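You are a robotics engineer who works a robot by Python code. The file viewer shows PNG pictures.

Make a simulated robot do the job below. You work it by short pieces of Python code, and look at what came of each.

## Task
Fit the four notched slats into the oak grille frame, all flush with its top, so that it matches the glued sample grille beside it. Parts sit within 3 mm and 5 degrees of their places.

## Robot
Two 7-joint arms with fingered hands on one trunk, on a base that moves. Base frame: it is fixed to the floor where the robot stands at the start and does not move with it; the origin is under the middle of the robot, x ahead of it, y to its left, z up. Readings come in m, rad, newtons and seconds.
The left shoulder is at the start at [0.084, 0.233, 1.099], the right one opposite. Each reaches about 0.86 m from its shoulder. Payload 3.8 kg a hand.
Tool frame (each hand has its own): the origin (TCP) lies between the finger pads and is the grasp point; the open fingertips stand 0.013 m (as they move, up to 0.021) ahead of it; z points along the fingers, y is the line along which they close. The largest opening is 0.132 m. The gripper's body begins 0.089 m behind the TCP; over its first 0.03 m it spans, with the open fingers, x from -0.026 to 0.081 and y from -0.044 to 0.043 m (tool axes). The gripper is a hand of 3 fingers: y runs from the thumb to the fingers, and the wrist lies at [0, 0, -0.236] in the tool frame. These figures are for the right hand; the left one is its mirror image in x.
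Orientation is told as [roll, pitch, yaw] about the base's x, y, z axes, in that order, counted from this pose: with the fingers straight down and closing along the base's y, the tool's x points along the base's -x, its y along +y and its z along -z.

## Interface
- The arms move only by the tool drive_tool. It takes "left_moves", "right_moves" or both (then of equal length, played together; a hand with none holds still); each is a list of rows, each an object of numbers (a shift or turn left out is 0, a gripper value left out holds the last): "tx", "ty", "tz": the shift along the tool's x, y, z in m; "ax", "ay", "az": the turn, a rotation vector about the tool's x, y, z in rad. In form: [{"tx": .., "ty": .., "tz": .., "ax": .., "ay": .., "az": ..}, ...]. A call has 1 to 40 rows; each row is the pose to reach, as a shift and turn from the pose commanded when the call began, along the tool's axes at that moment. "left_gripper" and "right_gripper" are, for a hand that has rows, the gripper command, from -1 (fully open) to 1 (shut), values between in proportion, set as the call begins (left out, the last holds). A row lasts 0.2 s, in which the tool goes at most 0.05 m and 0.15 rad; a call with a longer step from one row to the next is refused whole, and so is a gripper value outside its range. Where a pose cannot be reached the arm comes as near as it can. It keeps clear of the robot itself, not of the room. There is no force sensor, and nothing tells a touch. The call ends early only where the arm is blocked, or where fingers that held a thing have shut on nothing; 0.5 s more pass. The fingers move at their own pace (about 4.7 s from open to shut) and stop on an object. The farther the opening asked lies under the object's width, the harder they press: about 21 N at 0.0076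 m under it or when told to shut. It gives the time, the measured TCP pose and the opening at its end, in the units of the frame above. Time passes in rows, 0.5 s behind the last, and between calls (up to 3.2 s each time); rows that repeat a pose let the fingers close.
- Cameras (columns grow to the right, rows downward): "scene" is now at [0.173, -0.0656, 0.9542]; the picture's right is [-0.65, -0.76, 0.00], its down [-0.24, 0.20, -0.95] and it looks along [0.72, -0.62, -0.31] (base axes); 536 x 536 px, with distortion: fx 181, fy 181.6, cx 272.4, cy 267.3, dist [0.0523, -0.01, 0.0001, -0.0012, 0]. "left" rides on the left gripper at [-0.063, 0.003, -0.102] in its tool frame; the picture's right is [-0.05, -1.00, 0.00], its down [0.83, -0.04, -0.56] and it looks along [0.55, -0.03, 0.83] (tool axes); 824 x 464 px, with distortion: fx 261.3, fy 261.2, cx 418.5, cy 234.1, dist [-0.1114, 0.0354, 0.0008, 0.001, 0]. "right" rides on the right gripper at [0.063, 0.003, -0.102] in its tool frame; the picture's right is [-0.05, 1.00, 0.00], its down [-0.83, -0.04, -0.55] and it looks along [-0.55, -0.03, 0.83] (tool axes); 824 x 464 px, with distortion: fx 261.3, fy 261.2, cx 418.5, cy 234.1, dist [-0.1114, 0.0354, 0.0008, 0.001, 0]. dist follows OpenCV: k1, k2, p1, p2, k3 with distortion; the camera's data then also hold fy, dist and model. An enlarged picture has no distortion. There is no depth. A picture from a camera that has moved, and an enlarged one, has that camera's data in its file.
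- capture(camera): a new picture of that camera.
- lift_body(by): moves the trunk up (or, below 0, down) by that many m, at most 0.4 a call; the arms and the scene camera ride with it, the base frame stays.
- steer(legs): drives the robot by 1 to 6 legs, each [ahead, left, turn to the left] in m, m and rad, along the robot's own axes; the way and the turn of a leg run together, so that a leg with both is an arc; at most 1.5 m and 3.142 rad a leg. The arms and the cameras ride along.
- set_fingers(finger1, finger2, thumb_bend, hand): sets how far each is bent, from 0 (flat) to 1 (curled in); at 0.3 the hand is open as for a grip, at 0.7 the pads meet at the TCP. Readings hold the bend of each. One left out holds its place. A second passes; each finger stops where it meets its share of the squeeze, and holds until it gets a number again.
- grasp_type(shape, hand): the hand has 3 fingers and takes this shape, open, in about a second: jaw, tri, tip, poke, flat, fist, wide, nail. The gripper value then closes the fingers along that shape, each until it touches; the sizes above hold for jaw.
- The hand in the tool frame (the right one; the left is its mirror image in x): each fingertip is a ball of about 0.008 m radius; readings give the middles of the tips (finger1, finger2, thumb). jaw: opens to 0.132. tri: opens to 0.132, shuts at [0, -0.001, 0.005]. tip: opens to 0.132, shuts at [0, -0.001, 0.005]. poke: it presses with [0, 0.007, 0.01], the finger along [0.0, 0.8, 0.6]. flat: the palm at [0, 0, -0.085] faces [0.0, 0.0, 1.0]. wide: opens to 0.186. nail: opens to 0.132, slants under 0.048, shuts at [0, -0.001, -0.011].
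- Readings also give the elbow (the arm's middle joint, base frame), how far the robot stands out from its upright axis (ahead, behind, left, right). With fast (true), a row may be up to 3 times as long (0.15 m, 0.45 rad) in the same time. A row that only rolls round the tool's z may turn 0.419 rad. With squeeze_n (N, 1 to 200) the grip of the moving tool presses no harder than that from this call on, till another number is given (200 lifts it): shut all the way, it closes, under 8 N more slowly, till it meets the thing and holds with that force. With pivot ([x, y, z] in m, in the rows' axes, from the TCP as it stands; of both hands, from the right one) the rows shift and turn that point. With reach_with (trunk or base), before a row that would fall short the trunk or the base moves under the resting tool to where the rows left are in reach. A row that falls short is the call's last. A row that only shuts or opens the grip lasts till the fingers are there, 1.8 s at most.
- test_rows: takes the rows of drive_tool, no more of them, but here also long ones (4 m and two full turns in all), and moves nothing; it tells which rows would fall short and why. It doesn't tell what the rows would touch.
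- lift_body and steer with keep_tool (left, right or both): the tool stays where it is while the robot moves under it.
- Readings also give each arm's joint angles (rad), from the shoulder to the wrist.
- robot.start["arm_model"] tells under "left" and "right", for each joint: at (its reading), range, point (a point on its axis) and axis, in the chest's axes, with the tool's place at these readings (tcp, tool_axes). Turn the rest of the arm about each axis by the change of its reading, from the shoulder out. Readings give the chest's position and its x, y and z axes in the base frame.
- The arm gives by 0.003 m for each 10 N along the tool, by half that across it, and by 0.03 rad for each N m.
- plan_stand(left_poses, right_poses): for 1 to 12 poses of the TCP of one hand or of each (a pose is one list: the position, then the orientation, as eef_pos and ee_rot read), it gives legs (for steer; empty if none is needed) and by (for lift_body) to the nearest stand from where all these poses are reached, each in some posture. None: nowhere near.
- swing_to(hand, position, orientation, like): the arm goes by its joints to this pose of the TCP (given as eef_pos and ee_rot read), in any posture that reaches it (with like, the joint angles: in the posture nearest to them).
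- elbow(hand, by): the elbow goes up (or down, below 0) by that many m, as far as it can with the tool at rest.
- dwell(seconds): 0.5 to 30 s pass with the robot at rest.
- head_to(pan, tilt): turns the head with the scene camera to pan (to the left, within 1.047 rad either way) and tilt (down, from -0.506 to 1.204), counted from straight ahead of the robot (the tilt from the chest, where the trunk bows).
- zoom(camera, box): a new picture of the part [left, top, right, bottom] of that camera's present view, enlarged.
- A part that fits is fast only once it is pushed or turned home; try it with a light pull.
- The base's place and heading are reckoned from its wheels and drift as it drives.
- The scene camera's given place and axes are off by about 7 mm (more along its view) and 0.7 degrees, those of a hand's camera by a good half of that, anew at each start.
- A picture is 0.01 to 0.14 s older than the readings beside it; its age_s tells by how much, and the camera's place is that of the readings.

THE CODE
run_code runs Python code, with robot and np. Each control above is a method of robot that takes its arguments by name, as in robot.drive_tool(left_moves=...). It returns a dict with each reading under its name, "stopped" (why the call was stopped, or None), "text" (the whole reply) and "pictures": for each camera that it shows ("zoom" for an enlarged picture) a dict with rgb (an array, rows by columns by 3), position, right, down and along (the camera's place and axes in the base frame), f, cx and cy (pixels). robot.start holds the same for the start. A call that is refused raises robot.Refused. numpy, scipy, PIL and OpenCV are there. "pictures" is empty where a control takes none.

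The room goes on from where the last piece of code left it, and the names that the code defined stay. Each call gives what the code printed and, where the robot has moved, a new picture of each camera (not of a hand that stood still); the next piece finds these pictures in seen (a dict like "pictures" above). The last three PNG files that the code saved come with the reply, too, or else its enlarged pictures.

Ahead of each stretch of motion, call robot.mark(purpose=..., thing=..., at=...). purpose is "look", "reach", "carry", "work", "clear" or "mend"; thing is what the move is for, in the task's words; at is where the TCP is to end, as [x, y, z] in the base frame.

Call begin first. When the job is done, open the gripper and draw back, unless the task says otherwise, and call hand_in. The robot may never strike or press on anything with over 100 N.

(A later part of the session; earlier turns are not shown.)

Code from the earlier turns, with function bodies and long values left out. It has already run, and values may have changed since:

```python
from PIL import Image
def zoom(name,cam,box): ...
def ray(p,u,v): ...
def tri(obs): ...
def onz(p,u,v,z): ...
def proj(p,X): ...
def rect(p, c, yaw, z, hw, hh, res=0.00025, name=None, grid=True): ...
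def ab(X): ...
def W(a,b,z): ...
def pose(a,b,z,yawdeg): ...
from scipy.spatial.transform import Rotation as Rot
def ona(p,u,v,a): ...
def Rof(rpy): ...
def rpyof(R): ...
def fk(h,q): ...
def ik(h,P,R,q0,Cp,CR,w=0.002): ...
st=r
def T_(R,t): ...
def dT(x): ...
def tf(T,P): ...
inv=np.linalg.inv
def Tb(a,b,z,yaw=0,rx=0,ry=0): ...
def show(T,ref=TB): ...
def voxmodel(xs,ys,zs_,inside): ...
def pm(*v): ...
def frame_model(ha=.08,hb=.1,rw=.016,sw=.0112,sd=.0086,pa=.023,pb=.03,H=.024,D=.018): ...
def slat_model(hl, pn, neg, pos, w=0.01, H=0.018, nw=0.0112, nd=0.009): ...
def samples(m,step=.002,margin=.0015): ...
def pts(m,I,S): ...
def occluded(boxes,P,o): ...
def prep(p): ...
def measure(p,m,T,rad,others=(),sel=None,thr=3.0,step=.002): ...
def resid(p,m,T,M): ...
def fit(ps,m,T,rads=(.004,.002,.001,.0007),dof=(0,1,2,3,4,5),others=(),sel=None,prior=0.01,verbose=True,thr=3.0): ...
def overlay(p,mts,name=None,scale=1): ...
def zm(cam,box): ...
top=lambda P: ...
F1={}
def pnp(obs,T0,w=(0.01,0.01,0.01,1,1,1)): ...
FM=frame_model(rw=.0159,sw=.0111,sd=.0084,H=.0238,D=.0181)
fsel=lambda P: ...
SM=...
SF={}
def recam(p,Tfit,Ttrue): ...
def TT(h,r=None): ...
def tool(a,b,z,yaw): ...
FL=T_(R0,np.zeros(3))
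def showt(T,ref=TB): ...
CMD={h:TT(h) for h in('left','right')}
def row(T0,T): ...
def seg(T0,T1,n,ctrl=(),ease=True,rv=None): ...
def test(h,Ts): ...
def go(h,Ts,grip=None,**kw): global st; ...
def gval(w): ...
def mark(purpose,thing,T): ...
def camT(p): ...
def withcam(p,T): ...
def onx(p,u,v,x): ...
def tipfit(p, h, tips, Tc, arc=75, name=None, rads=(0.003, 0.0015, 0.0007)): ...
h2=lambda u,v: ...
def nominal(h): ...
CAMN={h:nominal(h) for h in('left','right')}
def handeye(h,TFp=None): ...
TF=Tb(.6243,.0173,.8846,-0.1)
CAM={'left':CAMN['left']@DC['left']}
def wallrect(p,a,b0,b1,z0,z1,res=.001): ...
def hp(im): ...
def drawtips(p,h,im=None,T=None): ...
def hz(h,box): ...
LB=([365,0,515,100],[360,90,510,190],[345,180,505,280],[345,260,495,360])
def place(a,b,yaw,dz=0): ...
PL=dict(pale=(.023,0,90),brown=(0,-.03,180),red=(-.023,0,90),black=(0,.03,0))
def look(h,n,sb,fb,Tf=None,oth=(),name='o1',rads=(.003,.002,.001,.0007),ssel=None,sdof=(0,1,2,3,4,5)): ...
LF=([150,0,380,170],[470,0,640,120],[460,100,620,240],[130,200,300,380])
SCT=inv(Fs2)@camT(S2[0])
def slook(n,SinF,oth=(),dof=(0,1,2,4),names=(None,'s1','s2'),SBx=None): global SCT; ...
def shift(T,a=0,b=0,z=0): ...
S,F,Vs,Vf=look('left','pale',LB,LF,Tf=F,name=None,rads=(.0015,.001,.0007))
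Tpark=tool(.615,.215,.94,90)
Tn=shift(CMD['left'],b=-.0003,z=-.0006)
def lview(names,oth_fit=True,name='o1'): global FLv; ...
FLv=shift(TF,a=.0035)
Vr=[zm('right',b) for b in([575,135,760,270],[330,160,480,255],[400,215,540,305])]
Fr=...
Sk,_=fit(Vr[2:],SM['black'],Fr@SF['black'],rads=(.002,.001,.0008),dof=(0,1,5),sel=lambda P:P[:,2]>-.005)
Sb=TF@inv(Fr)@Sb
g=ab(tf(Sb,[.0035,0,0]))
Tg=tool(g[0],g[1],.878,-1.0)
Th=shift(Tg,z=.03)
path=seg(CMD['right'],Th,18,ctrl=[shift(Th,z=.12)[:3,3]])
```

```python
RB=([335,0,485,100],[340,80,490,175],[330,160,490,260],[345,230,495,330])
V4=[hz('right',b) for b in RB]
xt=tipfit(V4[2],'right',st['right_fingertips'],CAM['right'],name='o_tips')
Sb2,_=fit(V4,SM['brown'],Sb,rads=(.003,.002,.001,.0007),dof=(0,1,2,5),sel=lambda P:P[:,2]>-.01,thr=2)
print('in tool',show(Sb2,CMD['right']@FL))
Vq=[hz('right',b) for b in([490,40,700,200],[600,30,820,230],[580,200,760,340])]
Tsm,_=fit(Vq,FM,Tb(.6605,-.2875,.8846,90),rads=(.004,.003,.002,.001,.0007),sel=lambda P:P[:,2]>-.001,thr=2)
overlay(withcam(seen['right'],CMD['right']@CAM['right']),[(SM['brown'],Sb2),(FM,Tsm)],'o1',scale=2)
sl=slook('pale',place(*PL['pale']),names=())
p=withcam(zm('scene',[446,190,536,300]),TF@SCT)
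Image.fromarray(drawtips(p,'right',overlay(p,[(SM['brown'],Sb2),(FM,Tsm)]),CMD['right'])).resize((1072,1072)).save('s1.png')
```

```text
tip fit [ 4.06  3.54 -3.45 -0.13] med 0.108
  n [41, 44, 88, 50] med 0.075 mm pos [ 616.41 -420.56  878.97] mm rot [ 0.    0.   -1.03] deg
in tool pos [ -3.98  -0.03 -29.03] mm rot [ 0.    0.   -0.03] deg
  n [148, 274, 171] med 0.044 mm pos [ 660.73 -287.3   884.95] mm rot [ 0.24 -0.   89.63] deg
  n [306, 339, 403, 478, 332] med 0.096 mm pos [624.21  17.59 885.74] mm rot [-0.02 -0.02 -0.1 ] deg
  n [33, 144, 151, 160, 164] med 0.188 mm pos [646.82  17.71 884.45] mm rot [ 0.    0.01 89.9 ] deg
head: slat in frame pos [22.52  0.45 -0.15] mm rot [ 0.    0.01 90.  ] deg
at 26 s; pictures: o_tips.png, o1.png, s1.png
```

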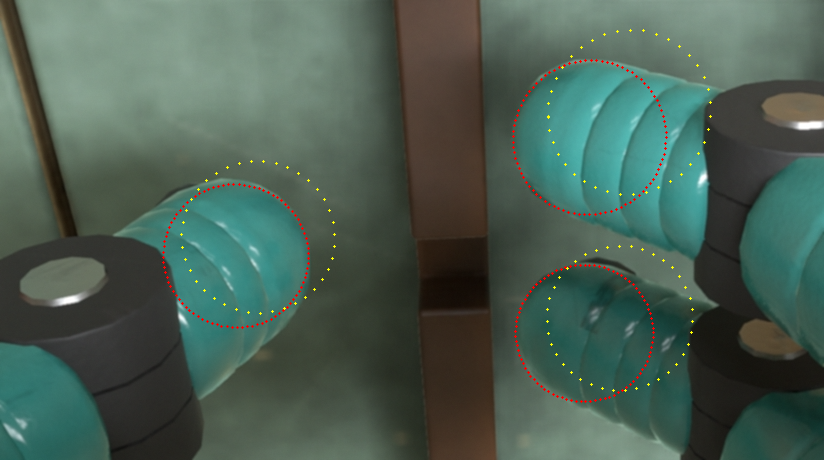

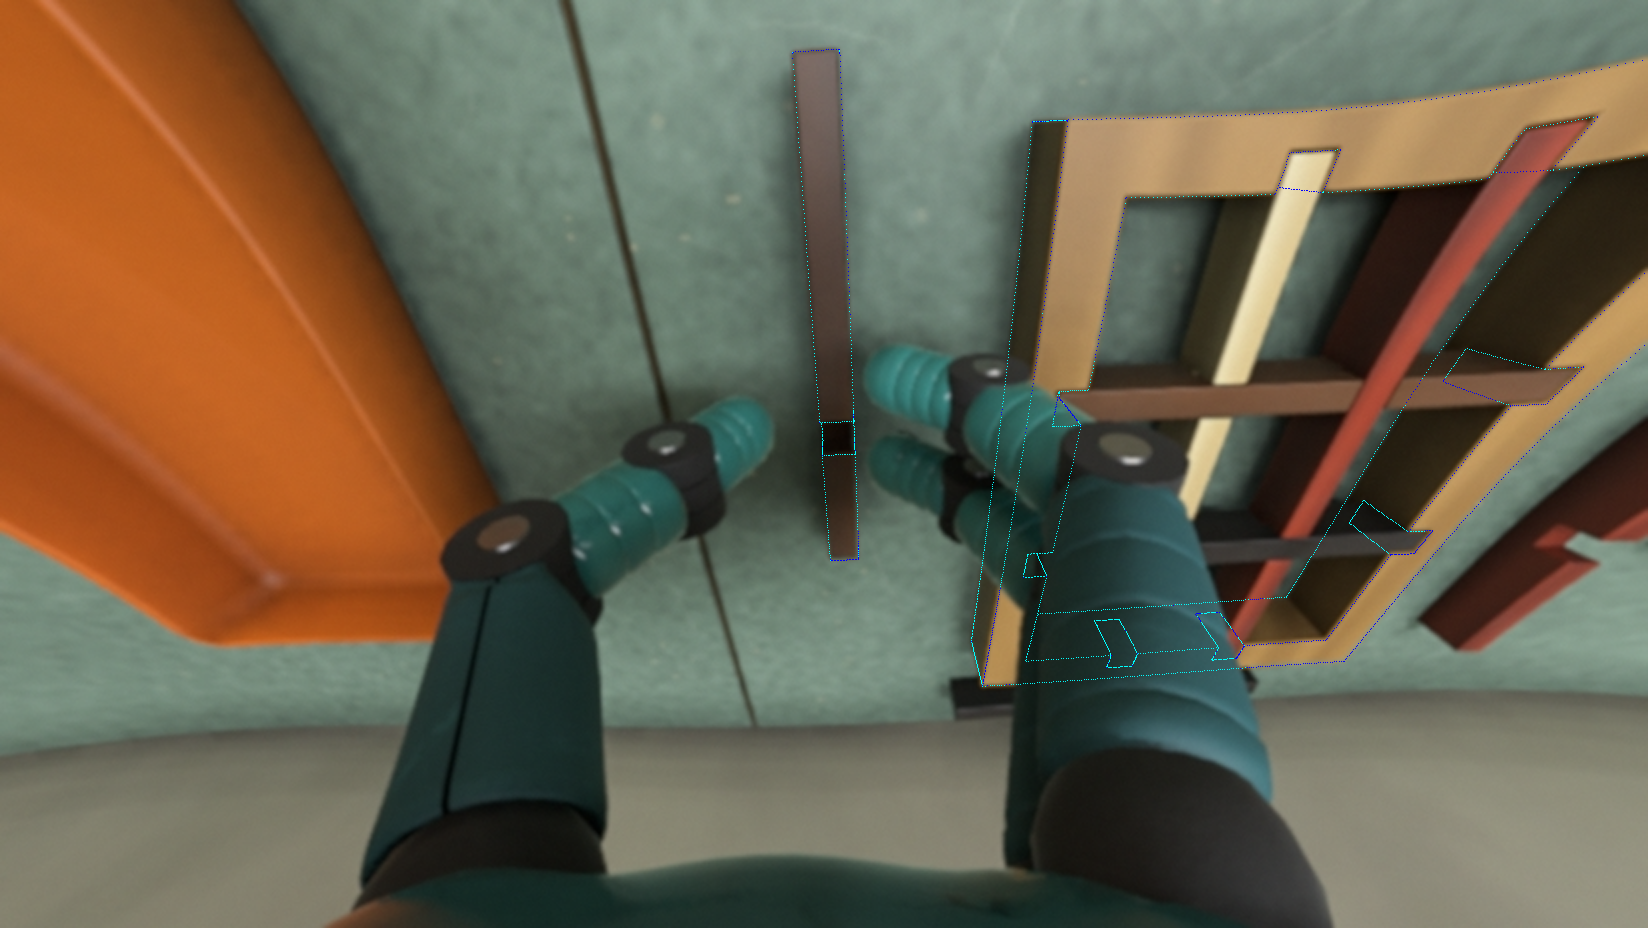

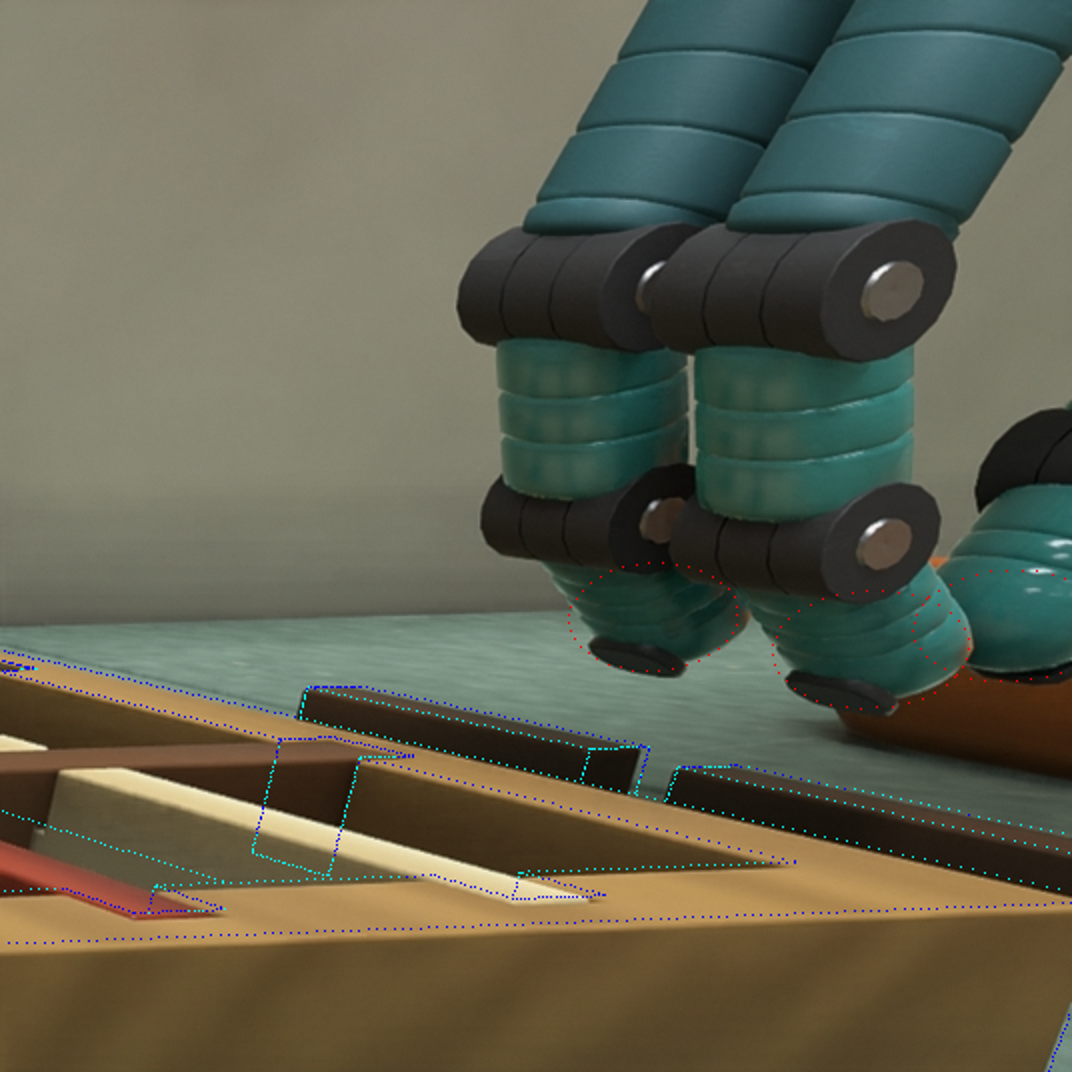

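```python
old=CAM['right'].copy();CAM['right'][:3,3]+=[.003,.0035,-.0015]
Cx=CMD['right']@CAM['right']@inv(CMD['right']@old)
Sb2=Cx@Sb2;Tsm=Cx@Tsm;TFr=Cx@TF;print(show(Sb2),show(TFr))
g=ab(tf(Sb2,[.003,0,0]));Tg=tool(g[0],g[1],g[2]-.0008,-1.03)
mark('reach','brown notched slat',Tg)
go('right',seg(CMD['right'],Tg,5,ctrl=[shift(Tg,z=.025)[:3,3]]))
RB=([335,0,485,100],[340,80,490,175],[330,160,490,260],[345,240,495,330])
V4=[hz('right',b) for b in RB]
xt=tipfit(V4[2],'right',st['right_fingertips'],CAM['right'],rads=(.0015,.0007))
Sb3,_=fit(V4,SM['brown'],Sb2,rads=(.002,.001,.0007),dof=(0,1,2,5),sel=lambda P:P[:,2]>-.01,thr=2)
print('in tool',show(Sb3,CMD['right']@FL))
Image.fromarray(drawtips(V4[2],'right',overlay(V4[2],[(SM['brown'],Sb3)]),CMD['right'])).save('o1.png')
```

```text
pos [ 613.47 -417.01  880.47] mm rot [-0.    0.   -1.03] deg pos [621.36  20.85 886.1 ] mm rot [-0.   0.  -0.1] deg
t 27.3 stopped None 
 cmd  pos [ 616.47 -417.06  879.67] mm rot [ 0.    0.   -1.03] deg 
 meas pos [ 616.1  -418.03  878.7 ] mm rot [-0.06 -0.29 -0.86] deg 
 w 0.0227 [[0.0125, 0.0192, 0.0048], [-0.0118, 0.019, 0.005], [0.0003, -0.0195, 0.0049]] [-0.047, 2.299, 0.229, 1.943, -1.045, 1.037, 2.072] out [0.489, 0.28, 0.568, 0.558] chest [0.2061, -0.1012, 1.0823]
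tip fit [ 1.   -0.02 -1.91 -0.26] med 0.127
  n [37, 42, 73, 89] med 0.104 mm pos [ 612.8  -416.4   881.25] mm rot [-0.    0.   -0.98] deg
in tool pos [-3.68  0.6   1.58] mm rot [-0.    0.    0.05] deg
at 27 s; pictures: scene, right, o1.png
```

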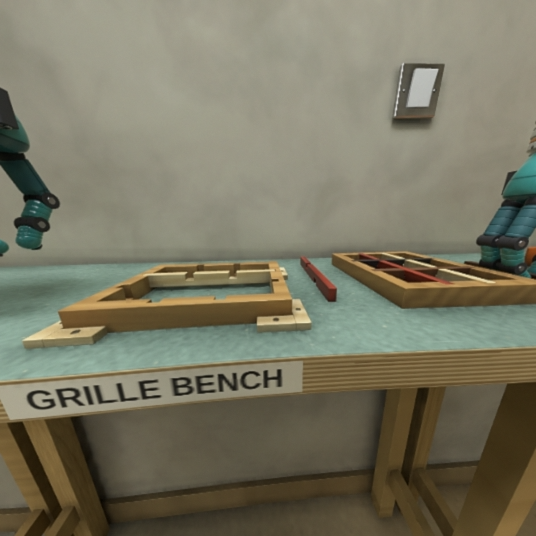

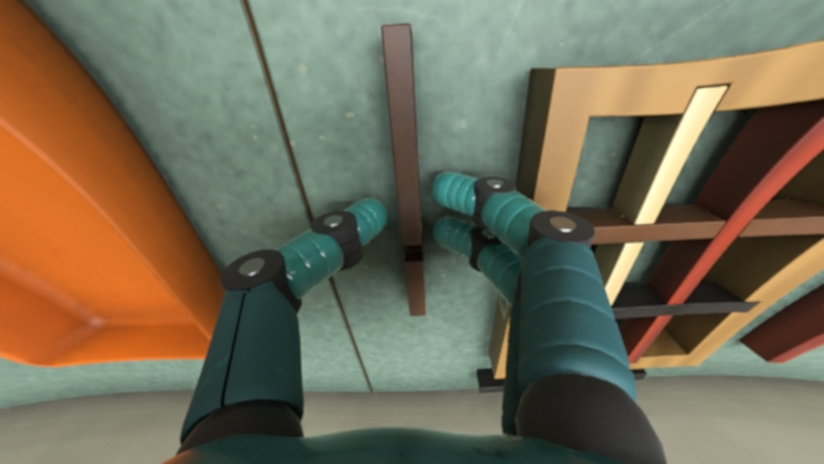

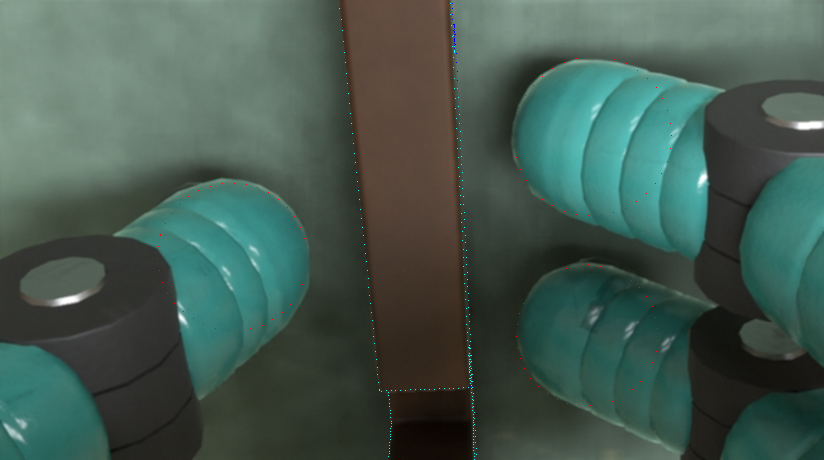

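```python
Tg=shift(CMD['right'],a=-.0003,b=.0007,z=.0004)
go('right',[Tg]*5,grip=1,squeeze_n=7.5)
V4=[hz('right',b) for b in RB]
Sb3,_=fit(V4,SM['brown'],Sb3,rads=(.0015,.001,.0007),thr=2,prior=.05)
print('in tool',show(Sb3,CMD['right']@FL))
Image.fromarray(np.vstack([overlay(p,[(SM['brown'],Sb3)]) for p in (V4[0],V4[2],V4[3])])).save('o1.png')
G=inv(CMD['right'])@Sb3
Th=TF@place(*PL['brown'],.025)@inv(G)
def turn(T0,T1,deg):
    rv=Rot.from_matrix(T0[:3,:3].T@T1[:3,:3]).as_rotvec();n=np.linalg.norm(rv)
    return rv if -rv[2]*deg>0 else rv/n*(n-2*np.pi)
path=seg(CMD['right'],Th,30,ctrl=[CMD['right'][:3,3]+[0,0,.08]]*2+[Th[:3,3]+[0,0,.05]],rv=turn(CMD['right'],Th,180))
test('right',path)
```

```text
t 29.3 stopped None 
 cmd  pos [ 616.17 -416.36  880.07] mm rot [ 0.    0.   -1.03] deg 
 meas pos [ 614.81 -416.85  878.5 ] mm rot [-0.06 -0.29 -0.86] deg 
 w 0.0075 [[0.0123, 0.01, 0.0045], [-0.0122, 0.0099, 0.0051], [-0.0001, -0.0125, 0.0042]] [-0.042, 2.297, 0.227, 1.95, -1.049, 1.035, 2.077] out [0.489, 0.28, 0.568, 0.558] chest [0.206, -0.1011, 1.0823]
  n [30, 33, 43, 82] med 0.055 mm pos [ 613.24 -416.58  881.82] mm rot [-3.08  0.32 -1.01] deg
in tool pos [-2.93 -0.27  1.75] mm rot [-3.08  0.32  0.02] deg
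right hand would fall short: row 19, 20, 21, 22, 23, 24, 25, 26, 27, 28, 29, 30 (row 19: joint 2 at its end (1 is at the shoulder); short by 0.026 m and 0.122 rad; another posture of the arm reaches the last pose; with reach_with the robot looks for a place from which the rows are in reach)
right fingertips at the last pose, as now bent (base frame): [[0.6, -0.203, 0.903], [0.577, -0.196, 0.903], [0.595, -0.177, 0.903]]
at 29 s; pictures: scene, right, o1.png
```

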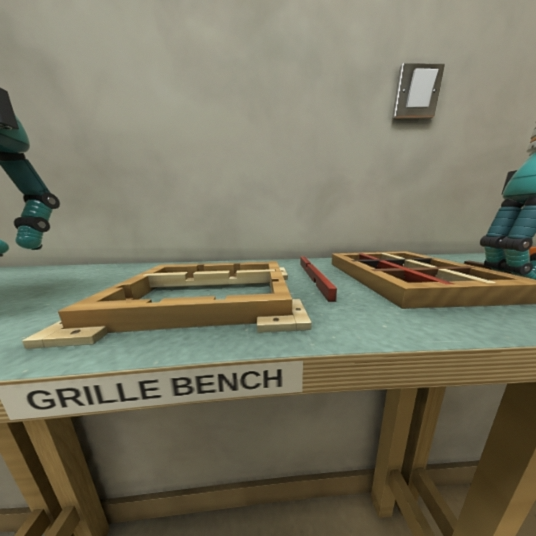

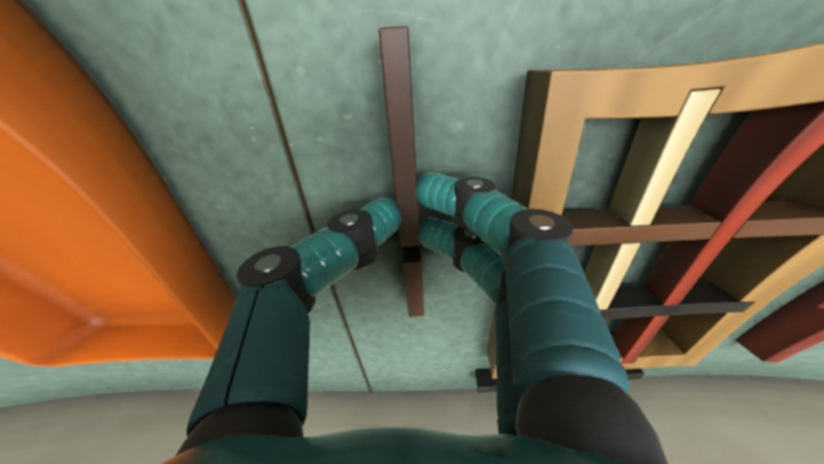

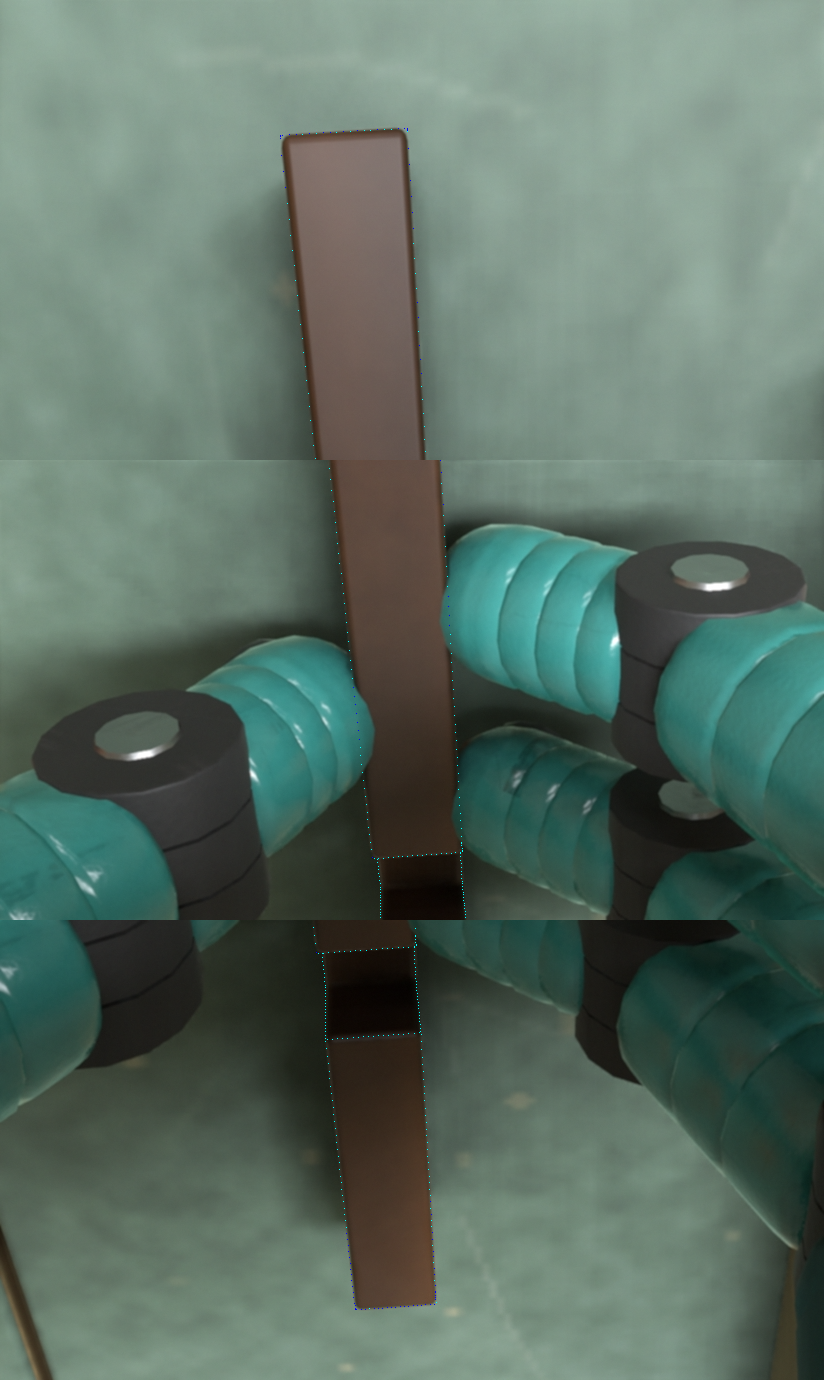

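```python
Cp=np.array(st['chest position']);CR=np.array(st['chest axes']).T
T1=shift(CMD['right'],z=.075,b=.01);T2=shift(Th,z=.05)
q0=np.array(st['right_joint angles'])
q1,e=ik('right',T1[:3,3],T1[:3,:3],q0,Cp,CR);print(q1,e,ab(st['right_elbow']))
for like in([2.1,.8,-1.48,1.8,-1.35,1.45,0],[1.7,.7,-.9,1.8,-1.7,1.9,0],[2.5,.7,-1.9,1.8,-1.,1.1,0]):
    q2,e=ik('right',T2[:3,3],T2[:3,:3],np.array(like),Cp,CR);print(q2,e)
    for t in np.linspace(0,1,9):
        tt,R,jp,_=fk('right',q1+(q2-q1)*t);print('  ',showt(T_(CR@R,CR@tt+Cp)),ab(CR@jp[3]+Cp))
```

```text
[ 0.1636  2.2878  0.2376  1.9095 -0.9628  1.2564  2.0715] 7.900370715150362e-06 [ 0.3709 -0.5169  1.256 ]
[ 2.2827  0.6736 -1.395   1.7026 -1.254   1.5867 -0.0488] 6.9076868726948285e-06
   pos [ 616.18 -406.36  955.07] mm rot [-0.    0.   -1.03] deg [ 0.3497 -0.5187  1.2674]
   pos [ 620.41 -428.03  954.98] mm rot [ 7.71 -5.04  8.85] deg [ 0.3238 -0.5589  1.2211]
   pos [ 631.54 -414.78  938.03] mm rot [ 14.27 -11.55  22.58] deg [ 0.3285 -0.5825  1.1632]
   pos [ 649.71 -366.83  920.14] mm rot [ 17.31 -19.67  40.8 ] deg [ 0.3631 -0.5846  1.1093]
   pos [ 666.2  -292.28  912.88] mm rot [ 14.43 -27.37  64.71] deg [ 0.4196 -0.563   1.0738]
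   pos [ 670.91 -205.35  918.56] mm rot [  5.46 -30.39  94.56] deg [ 0.4843 -0.5186  1.066 ]
   pos [ 660.05 -122.18  931.68] mm rot [ -3.8  -25.17 126.09] deg [ 0.5412 -0.455   1.0881]
   pos [639.43 -55.95 945.25] mm rot [ -5.6  -13.25 154.35] deg [ 0.576  -0.3784  1.1351]
   pos [621.3  -13.06 957.88] mm rot [  3.08  -0.31 179.86] deg [ 0.5793 -0.2962  1.1961]
[ 1.9492  0.5263 -0.936   1.6935 -1.5478  1.9771  0.0187] 8.50198041591929e-06
   pos [ 616.18 -406.36  955.07] mm rot [-0.    0.   -1.03] deg [ 0.3497 -0.5187  1.2674]
   pos [ 615.72 -433.04  953.23] mm rot [ 6.12 -3.52  9.82] deg [ 0.3257 -0.561   1.2161]
   pos [ 621.4  -428.76  933.3 ] mm rot [11.64 -8.15 24.09] deg [ 0.3291 -0.5852  1.1525]
   pos [ 635.58 -392.48  909.75] mm rot [ 14.78 -14.28  42.26] deg [ 0.3602 -0.587   1.0901]
   pos [ 652.92 -329.21  894.99] mm rot [ 13.58 -20.63  65.  ] deg [ 0.4128 -0.5643  1.0418]
   pos [ 664.69 -248.69  895.11] mm rot [  7.51 -24.01  92.61] deg [ 0.4759 -0.5178  1.0169]
   pos [ 663.9  -162.69  909.23] mm rot [ -0.06 -21.08 122.89] deg [ 0.536  -0.4508  1.0191]
   pos [648.5  -81.84 932.08] mm rot [ -2.92 -11.8  152.17] deg [ 0.5796 -0.369   1.0463]
   pos [621.3  -13.06 957.88] mm rot [  3.08  -0.31 179.86] deg [ 0.5969 -0.2798  1.0907]
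[ 2.603   0.662  -1.8189  1.7019 -0.9729  1.2798 -0.2004] 8.458730524129605e-06
   pos [ 616.18 -406.36  955.07] mm rot [-0.    0.   -1.03] deg [ 0.3497 -0.5187  1.2674]
   pos [ 623.58 -422.53  954.08] mm rot [10.13 -6.33  8.27] deg [ 0.322  -0.5598  1.2205]
   pos [ 639.46 -397.31  937.53] mm rot [ 18.53 -14.91  21.77] deg [ 0.3301 -0.5827  1.1619]
   pos [ 660.18 -333.07  924.22] mm rot [ 22.02 -25.5   40.33] deg [ 0.3719 -0.5816  1.1117]
   pos [ 672.34 -243.24  924.2 ] mm rot [ 17.29 -35.04  66.08] deg [ 0.4351 -0.5544  1.087 ]
   pos [ 665.59 -148.88  934.16] mm rot [  4.5  -37.76  99.31] deg [ 0.5009 -0.5034  1.0968]
   pos [643.12 -71.44 943.8 ] mm rot [ -6.64 -29.96 132.03] deg [ 0.5494 -0.4342  1.1399]
   pos [621.91 -25.24 948.33] mm rot [ -7.33 -15.32 158.11] deg [ 0.5651 -0.3552  1.2059]
   pos [621.3  -13.06 957.88] mm rot [  3.08  -0.31 179.86] deg [ 0.5407 -0.2752  1.2787]
at 29 s; pictures: none, as the robot has not moved
```

```python
p0=CMD['right'][:3,3];p1=Th[:3,3]
for nm,ctrl in dict(far=[p0+[0,0,.09],p0+W(.16,0,.09),p1+W(.12,-.05,.06),p1+[0,0,.05]],
                    high=[p0+[0,0,.2],p0+W(0,0,.2),p1+[0,0,.15]],
                    highfar=[p0+[0,0,.15],p0+W(.16,0,.2),p1+W(.12,-.05,.15),p1+[0,0,.08]],
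                    vhigh=[p0+[0,0,.3],p0+W(0,0,.3),p1+[0,0,.25]]).items():
    print(nm);test('right',seg(CMD['right'],Th,30,ctrl=ctrl,rv=turn(CMD['right'],Th,180)))
```

```text
far
right hand would fall short: row 14, 15, 16, 17, 18, 19, 20, 21, 22, 23, 24, 25, 26, 27, 28, 29, 30 (row 14: joint 2 at its end (1 is at the shoulder); short by 0.008 m and 0.035 rad; another posture of the arm reaches the last pose; with reach_with the robot looks for a place from which the rows are in reach)
right fingertips at the last pose, as now bent (base frame): [[0.6, -0.203, 0.903], [0.577, -0.196, 0.903], [0.595, -0.177, 0.903]]
high
right hand would fall short: row 19, 20, 21, 22, 23, 24, 25, 26, 27, 28, 29, 30 (row 19: joint 2 at its end (1 is at the shoulder); short by 0.029 m and 0.122 rad; another posture of the arm reaches the last pose; with reach_with the robot looks for a place from which the rows are in reach)
right fingertips at the last pose, as now bent (base frame): [[0.6, -0.203, 0.903], [0.577, -0.196, 0.903], [0.595, -0.177, 0.903]]
highfar
right hand would fall short: row 14, 15, 16, 17, 18, 19, 20, 21, 22, 23, 24, 25, 26, 27, 28, 29, 30 (row 14: joint 2 at its end (1 is at the shoulder); short by 0.019 m and 0.087 rad; another posture of the arm reaches the last pose; with reach_with the robot looks for a place from which the rows are in reach)
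right fingertips at the last pose, as now bent (base frame): [[0.6, -0.203, 0.903], [0.577, -0.196, 0.903], [0.595, -0.177, 0.903]]
vhigh
right hand would fall short: row 18, 19, 20, 21, 22, 23, 24, 25, 26, 27, 28, 29, 30 (row 18: joint 2 at its end (1 is at the shoulder); short by 0.025 m and 0.105 rad; another posture of the arm reaches the last pose; with reach_with the robot looks for a place from which the rows are in reach)
right fingertips at the last pose, as now bent (base frame): [[0.6, -0.203, 0.903], [0.577, -0.196, 0.903], [0.595, -0.177, 0.903]]
at 29 s; pictures: scene
```

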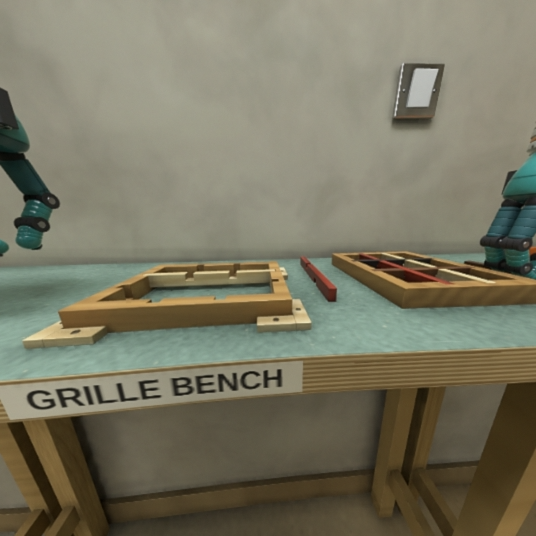

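```python
mark('carry','brown notched slat',TF@place(*PL['brown'])@inv(G))
T1=shift(CMD['right'],z=.055,b=.02)
go('right',seg(CMD['right'],T1,5,ctrl=[p0+[0,0,.04]]))
st=robot.elbow(hand='right',by=-0.16);print(st['stopped'],st['clock'],st['right_joint angles'],ab(st['right_elbow']),showt(TT('right')),st['right_grip_width'])
path=seg(CMD['right'],Th,29,ctrl=[shift(CMD['right'],b=.13,z=.02)[:3,3],Th[:3,3]+[0,0,.05]],rv=turn(CMD['right'],Th,180))
test('right',path)
```

```text
t 30.8 stopped None 
 cmd  pos [ 616.17 -396.36  935.07] mm rot [ 0.    0.   -1.03] deg 
 meas pos [ 615.11 -397.78  935.7 ] mm rot [-0.06 -0.29 -0.75] deg 
 w 0.0075 [[0.0123, 0.01, 0.0045], [-0.0122, 0.0099, 0.0051], [-0.0001, -0.0125, 0.0042]] [0.103, 2.32, 0.244, 1.944, -0.97, 1.173, 2.096] out [0.489, 0.28, 0.568, 0.553] chest [0.2061, -0.1011, 1.0823]
None 33.0 [-0.967, 2.072, 1.527, 1.902, -1.29, 1.506, 2.257] [ 0.3655 -0.5601  1.1818] pos [ 616.03 -398.45  934.5 ] mm rot [-0.06 -0.34 -0.86] deg 0.0074
right hand would fall short: row 13, 14, 15, 16, 17, 18, 19, 20, 21, 22, 23, 24, 25, 26, 27, 28, 29 (row 13: joint 2 at its end (1 is at the shoulder); short by 0.007 m and 0.052 rad; another posture of the arm reaches the last pose; with reach_with the robot looks for a place from which the rows are in reach)
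right fingertips at the last pose, as now bent (base frame): [[0.6, -0.203, 0.903], [0.577, -0.196, 0.903], [0.595, -0.177, 0.903]]
at 33 s; pictures: scene, right
```

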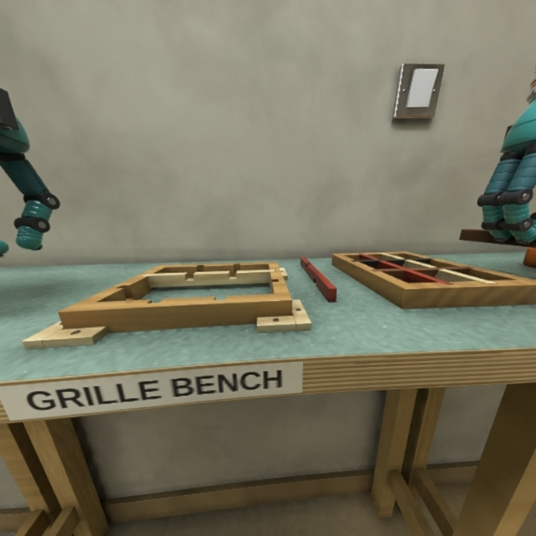

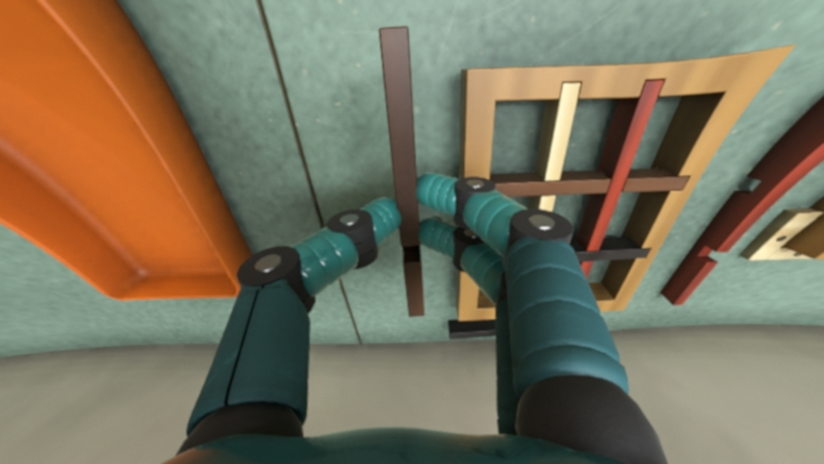

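```python
Cp=np.array(st['chest position']);CR=np.array(st['chest axes']).T
q0=np.array(st['right_joint angles'])
KP=np.array([[.075,0,.018],[-.07,0,.018],[.085,0,-.1],[0,.06,-.045],[0,-.06,-.045],[0,0,-.236]])
def sim(q1,q2,verbose=False):
    P=[];tl=[]
    for t in np.linspace(0,1,21):
        tt,R,jp,_=fk('right',q1+(q2-q1)*t);T=T_(CR@R,CR@tt+Cp);P.append(ab(tf(T,np.vstack([[0,0,0],KP]))));tl.append(np.degrees(np.arccos(min(1,-T[2,2]))))
        if verbose and round(t*20)%2==0: print('  ',showt(T),ab(CR@jp[3]+Cp))
    P=np.array(P);return 'tcp zmin %.3f zmax %.3f all zmin %.3f a %.3f..%.3f b %.3f..%.3f tilt %.0f'%(P[:,0,2].min(),P[:,0,2].max(),P[...,2].min(),P[...,0].min(),P[...,0].max(),P[...,1].min(),P[...,1].max(),max(tl))
for lift in(0,.06):
    T1=shift(CMD['right'],z=lift);q1,_=ik('right',T1[:3,3],T1[:3,:3],q0,Cp,CR)
    for (a_,b_,z_,y_) in[(.62,-.39,.98,40),(.62,-.3,.98,80),(.62,-.2,.98,120),(.62,-.013,.98,180)]:
        for like in([2.1,.9,-1.48,1.8,-1.35,1.45,1],[1.4,1.3,-.7,1.9,-1.5,1.8,1],[2.6,1.2,-2.1,1.8,-1.,1.,1]):
            T2=tool(a_,b_,z_,y_);q2,e=ik('right',T2[:3,3],T2[:3,:3],np.array(like),Cp,CR)
            print(lift,b_,q2.round(2),round(e,4),sim(q1,q2))
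```

```text
0 -0.39 [ 2.16  1.76 -1.46  2.   -1.23  1.63  1.59] 0.0 tcp zmin 0.935 zmax 0.980 all zmin 0.917 a 0.516..0.686 b -0.514..-0.336 tilt 5
0 -0.39 [ 1.44  1.66 -0.6   1.97 -1.3   1.82  1.64] 0.0 tcp zmin 0.935 zmax 0.980 all zmin 0.917 a 0.507..0.686 b -0.520..-0.336 tilt 5
0 -0.39 [ 2.79  1.73 -2.18  1.99 -1.2   1.51  1.54] 0.0 tcp zmin 0.935 zmax 0.980 all zmin 0.917 a 0.519..0.688 b -0.517..-0.336 tilt 5
0 -0.3 [ 2.19  1.56 -1.42  2.07 -1.21  1.6   1.17] 0.0 tcp zmin 0.935 zmax 0.980 all zmin 0.915 a 0.513..0.686 b -0.502..-0.231 tilt 9
0 -0.3 [ 1.58  1.38 -0.62  2.05 -1.34  1.93  1.27] 0.0 tcp zmin 0.935 zmax 0.980 all zmin 0.917 a 0.498..0.686 b -0.522..-0.231 tilt 7
0 -0.3 [ 2.81  1.5  -2.19  2.06 -1.1   1.36  1.06] 0.0 tcp zmin 0.920 zmax 0.980 all zmin 0.890 a 0.517..0.686 b -0.499..-0.218 tilt 15
0 -0.2 [ 2.2   1.28 -1.35  2.04 -1.21  1.6   0.74] 0.0 tcp zmin 0.929 zmax 0.980 all zmin 0.893 a 0.511..0.691 b -0.508..-0.139 tilt 18
0 -0.2 [ 1.74  1.08 -0.72  2.03 -1.38  1.98  0.85] 0.0 tcp zmin 0.925 zmax 0.980 all zmin 0.892 a 0.493..0.686 b -0.534..-0.139 tilt 15
0 -0.2 [ 2.72  1.24 -2.03  2.04 -1.02  1.28  0.58] 0.0 tcp zmin 0.917 zmax 0.980 all zmin 0.875 a 0.517..0.693 b -0.498..-0.113 tilt 26
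0 -0.013 [ 2.24  0.7  -1.28  1.72 -1.27  1.64 -0.04] 0.0 tcp zmin 0.900 zmax 0.980 all zmin 0.846 a 0.509..0.738 b -0.549..0.047 tilt 36
0 -0.013 [ 1.96  0.55 -0.89  1.71 -1.52  1.97  0.02] 0.0 tcp zmin 0.876 zmax 0.980 all zmin 0.825 a 0.493..0.739 b -0.578..0.047 tilt 31
0 -0.013 [ 2.58  0.72 -1.73  1.72 -0.99  1.31 -0.19] 0.0 tcp zmin 0.913 zmax 0.980 all zmin 0.855 a 0.516..0.737 b -0.527..0.047 tilt 44
0.06 -0.39 [ 2.16  1.76 -1.46  2.   -1.23  1.63  1.59] 0.0 tcp zmin 0.972 zmax 1.004 all zmin 0.952 a 0.513..0.686 b -0.516..-0.336 tilt 5
0.06 -0.39 [ 1.44  1.66 -0.6   1.97 -1.3   1.82  1.64] 0.0 tcp zmin 0.977 zmax 1.010 all zmin 0.958 a 0.504..0.686 b -0.522..-0.336 tilt 4
0.06 -0.39 [ 2.79  1.73 -2.18  1.99 -1.2   1.51  1.54] 0.0 tcp zmin 0.961 zmax 1.001 all zmin 0.939 a 0.517..0.689 b -0.519..-0.336 tilt 5
0.06 -0.3 [ 2.19  1.56 -1.42  2.07 -1.21  1.6   1.17] 0.0 tcp zmin 0.961 zmax 1.004 all zmin 0.934 a 0.511..0.686 b -0.504..-0.231 tilt 9
0.06 -0.3 [ 1.58  1.38 -0.62  2.05 -1.34  1.93  1.27] 0.0 tcp zmin 0.964 zmax 1.011 all zmin 0.939 a 0.494..0.686 b -0.524..-0.231 tilt 7
0.06 -0.3 [ 2.81  1.5  -2.19  2.06 -1.1   1.36  1.06] 0.0 tcp zmin 0.943 zmax 0.999 all zmin 0.912 a 0.516..0.686 b -0.501..-0.219 tilt 15
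0.06 -0.2 [ 2.2   1.28 -1.35  2.04 -1.21  1.6   0.74] 0.0 tcp zmin 0.951 zmax 1.005 all zmin 0.913 a 0.509..0.692 b -0.510..-0.139 tilt 18
0.06 -0.2 [ 1.74  1.08 -0.72  2.03 -1.38  1.98  0.85] 0.0 tcp zmin 0.942 zmax 1.011 all zmin 0.909 a 0.490..0.686 b -0.537..-0.139 tilt 15
0.06 -0.2 [ 2.72  1.24 -2.03  2.04 -1.02  1.28  0.58] 0.0 tcp zmin 0.943 zmax 1.001 all zmin 0.898 a 0.515..0.696 b -0.500..-0.114 tilt 26
0.06 -0.013 [ 2.24  0.7  -1.28  1.72 -1.27  1.64 -0.04] 0.0 tcp zmin 0.925 zmax 1.010 all zmin 0.868 a 0.505..0.739 b -0.551..0.047 tilt 36
0.06 -0.013 [ 1.96  0.55 -0.89  1.71 -1.52  1.97  0.02] 0.0 tcp zmin 0.896 zmax 1.013 all zmin 0.844 a 0.489..0.741 b -0.581..0.047 tilt 31
0.06 -0.013 [ 2.58  0.72 -1.73  1.72 -0.99  1.31 -0.19] 0.0 tcp zmin 0.942 zmax 1.007 all zmin 0.881 a 0.513..0.738 b -0.533..0.047 tilt 44
at 33 s; pictures: none, as the robot has not moved
```

```python
T2=tool(.62,-.32,.975,75);q2,e=ik('right',T2[:3,3],T2[:3,:3],np.array([2.1,.9,-1.48,1.8,-1.35,1.45,1]),Cp,CR);print(q2,sim(q0,q2))
st=robot.swing_to(hand='right',position=[float(x) for x in T2[:3,3]],orientation=[float(x) for x in rpyof(T2[:3,:3])],like=[float(x) for x in q2])
print(st['stopped'],st['clock'],st['right_joint angles'],ab(st['right_elbow']),showt(TT('right')),st['right_grip_width'])
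CMD['right']=T2
V4=[hz('right',b) for b in RB]
Sb3,_=fit(V4,SM['brown'],CMD['right']@G,rads=(.001,.0007),thr=2,prior=.05);print('in tool',show(Sb3,CMD['right']@FL))
Th=TF@place(*PL['brown'],.028)@inv(G)
path=seg(CMD['right'],Th,18,ctrl=[Th[:3,3]+[0,0,.06]])
t=robot.test_rows(right_moves=[row(CMD['right'],T) for T in path])['text'];print(t)
if st['stopped'] is None and t.startswith('every row'): go('right',path)
Image.fromarray(robot.capture(camera='left')['pictures']['left']['rgb']).save('l.png')
```

```text
[ 2.1762  1.6099 -1.4347  2.0641 -1.2198  1.5972  1.195 ] tcp zmin 0.935 zmax 0.975 all zmin 0.916 a 0.514..0.686 b -0.503..-0.252 tilt 7
Traceback (most recent call last):
  File "code38", line 3, in <module>
    st=robot.swing_to(hand='right',position=[float(x) for x in T2[:3,3]],orientation=[float(x) for x in rpyof(T2[:3,:3])],like=[float(x) for x in q2])
Refused: it found no way there; nothing moved
at 33 s; pictures: scene
```

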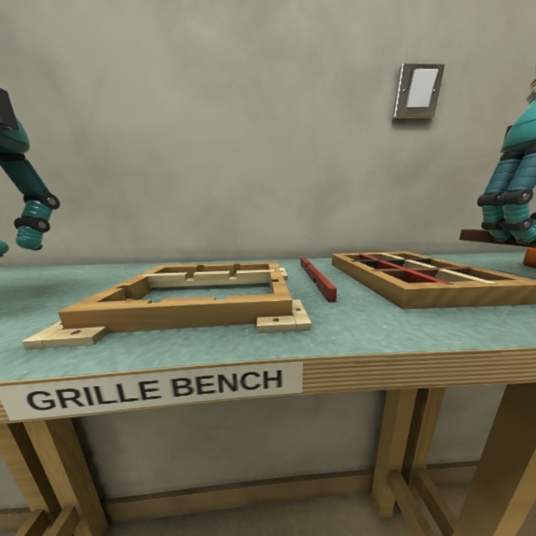

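```python
done=False
for (a_,b_,z_,y_),like in[((.62,-.32,1.0,75),[2.1,.9,-1.48,1.8,-1.35,1.45,1]),((.62,-.33,.99,70),[1.7,1.4,-.9,2,-1.3,1.7,1.3]),((.62,-.39,.98,40),[2.1,.9,-1.48,1.8,-1.35,1.45,1]),((.62,-.39,.98,40),[1.4,1.3,-.7,1.9,-1.5,1.8,1])]:
    T2=tool(a_,b_,z_,y_);q2,e=ik('right',T2[:3,3],T2[:3,:3],np.array(like),Cp,CR);print(q2,sim(q0,q2))
    try:
        st=robot.swing_to(hand='right',position=[float(x) for x in T2[:3,3]],orientation=[float(x) for x in rpyof(T2[:3,:3])],like=[float(x) for x in q2]);done=True;break
    except robot.Refused as ex: print(ex)
if done:
    CMD['right']=T2;print(st['stopped'],st['clock'],st['right_joint angles'],ab(st['right_elbow']),showt(TT('right')),st['right_grip_width'])
```

```text
[ 2.218   1.6044 -1.4091  2.0297 -1.181   1.6575  1.1892] tcp zmin 0.935 zmax 1.000 all zmin 0.917 a 0.514..0.686 b -0.503..-0.252 tilt 8
it found no way there; nothing moved
[ 1.7437  1.5601 -0.8599  2.0259 -1.2603  1.8014  1.3067] tcp zmin 0.935 zmax 0.990 all zmin 0.917 a 0.507..0.686 b -0.510..-0.264 tilt 6
it found no way there; nothing moved
[ 2.1632  1.7587 -1.4624  1.9952 -1.2329  1.6299  1.5869] tcp zmin 0.935 zmax 0.980 all zmin 0.917 a 0.516..0.686 b -0.514..-0.337 tilt 5
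it found no way there; nothing moved
[ 1.4391  1.6565 -0.598   1.971  -1.3007  1.8163  1.6446] tcp zmin 0.935 zmax 0.980 all zmin 0.917 a 0.507..0.686 b -0.520..-0.337 tilt 5
None 38.6 [1.417, 1.644, -0.574, 1.967, -1.311, 1.827, 1.642] [ 0.3937 -0.5691  1.1318] pos [ 620.91 -388.86  980.1 ] mm rot [ 0.    0.23 40.22] deg 0.0074
at 39 s; pictures: scene, right
```

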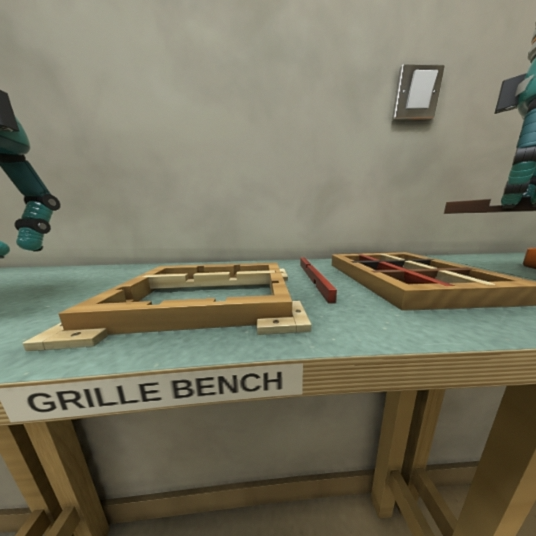

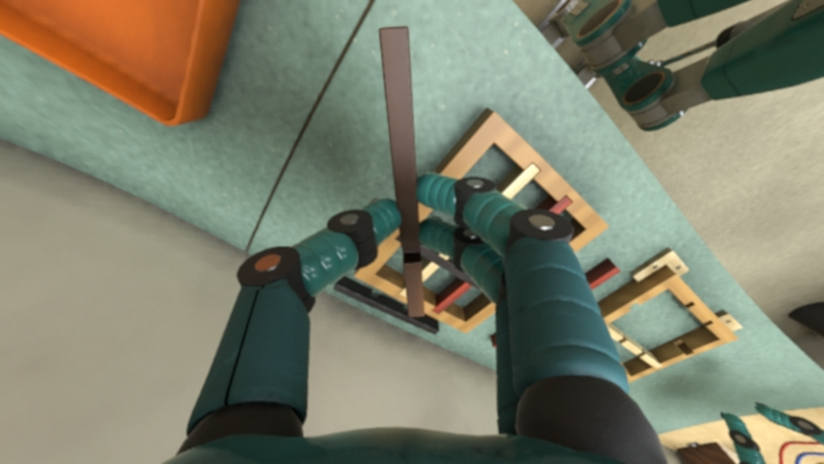

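```python
V4=[hz('right',b) for b in RB]
Sb3,_=fit(V4,SM['brown'],CMD['right']@G,rads=(.001,.0007),thr=2,prior=.05);print('in tool',show(Sb3,CMD['right']@FL))
Th=TF@place(*PL['brown'],.027)@inv(G)
path=seg(CMD['right'],Th,23,ctrl=[Th[:3,3]+[0,0,.06]])
t=robot.test_rows(right_moves=[row(CMD['right'],T) for T in path])['text'];print(t)
if t.startswith('every row'): go('right',path)
Image.fromarray(robot.capture(camera='left')['pictures']['left']['rgb']).save('l.png')
```

```text
n [29, 33, 43, 81] med 0.044 mm pos [ 617.89 -392.06  981.75] mm rot [-2.76  0.23 40.05] deg
in tool pos [-2.94 -0.22  1.75] mm rot [-2.76  0.23  0.05] deg
every row is in reach
right fingertips at the last pose, as now bent (base frame): [[0.601, -0.202, 0.905], [0.578, -0.195, 0.906], [0.595, -0.178, 0.905]]
t 43.6 stopped None 
 cmd  pos [621.3  -13.06 909.89] mm rot [  3.08  -0.31 179.86] deg 
 meas pos [622.07 -12.85 910.4 ] mm rot [  2.98  -0.34 179.85] deg 
 w 0.0074 [[0.0123, 0.01, 0.0045], [-0.0122, 0.0099, 0.0051], [-0.0003, -0.0119, 0.0047]] [2.032, 0.611, -1.211, 1.737, -1.477, 1.709, 0.007] out [0.522, 0.28, 0.568, 0.322] chest [0.2057, -0.101, 1.0828]
at 44 s; pictures: scene, right, l.png
```

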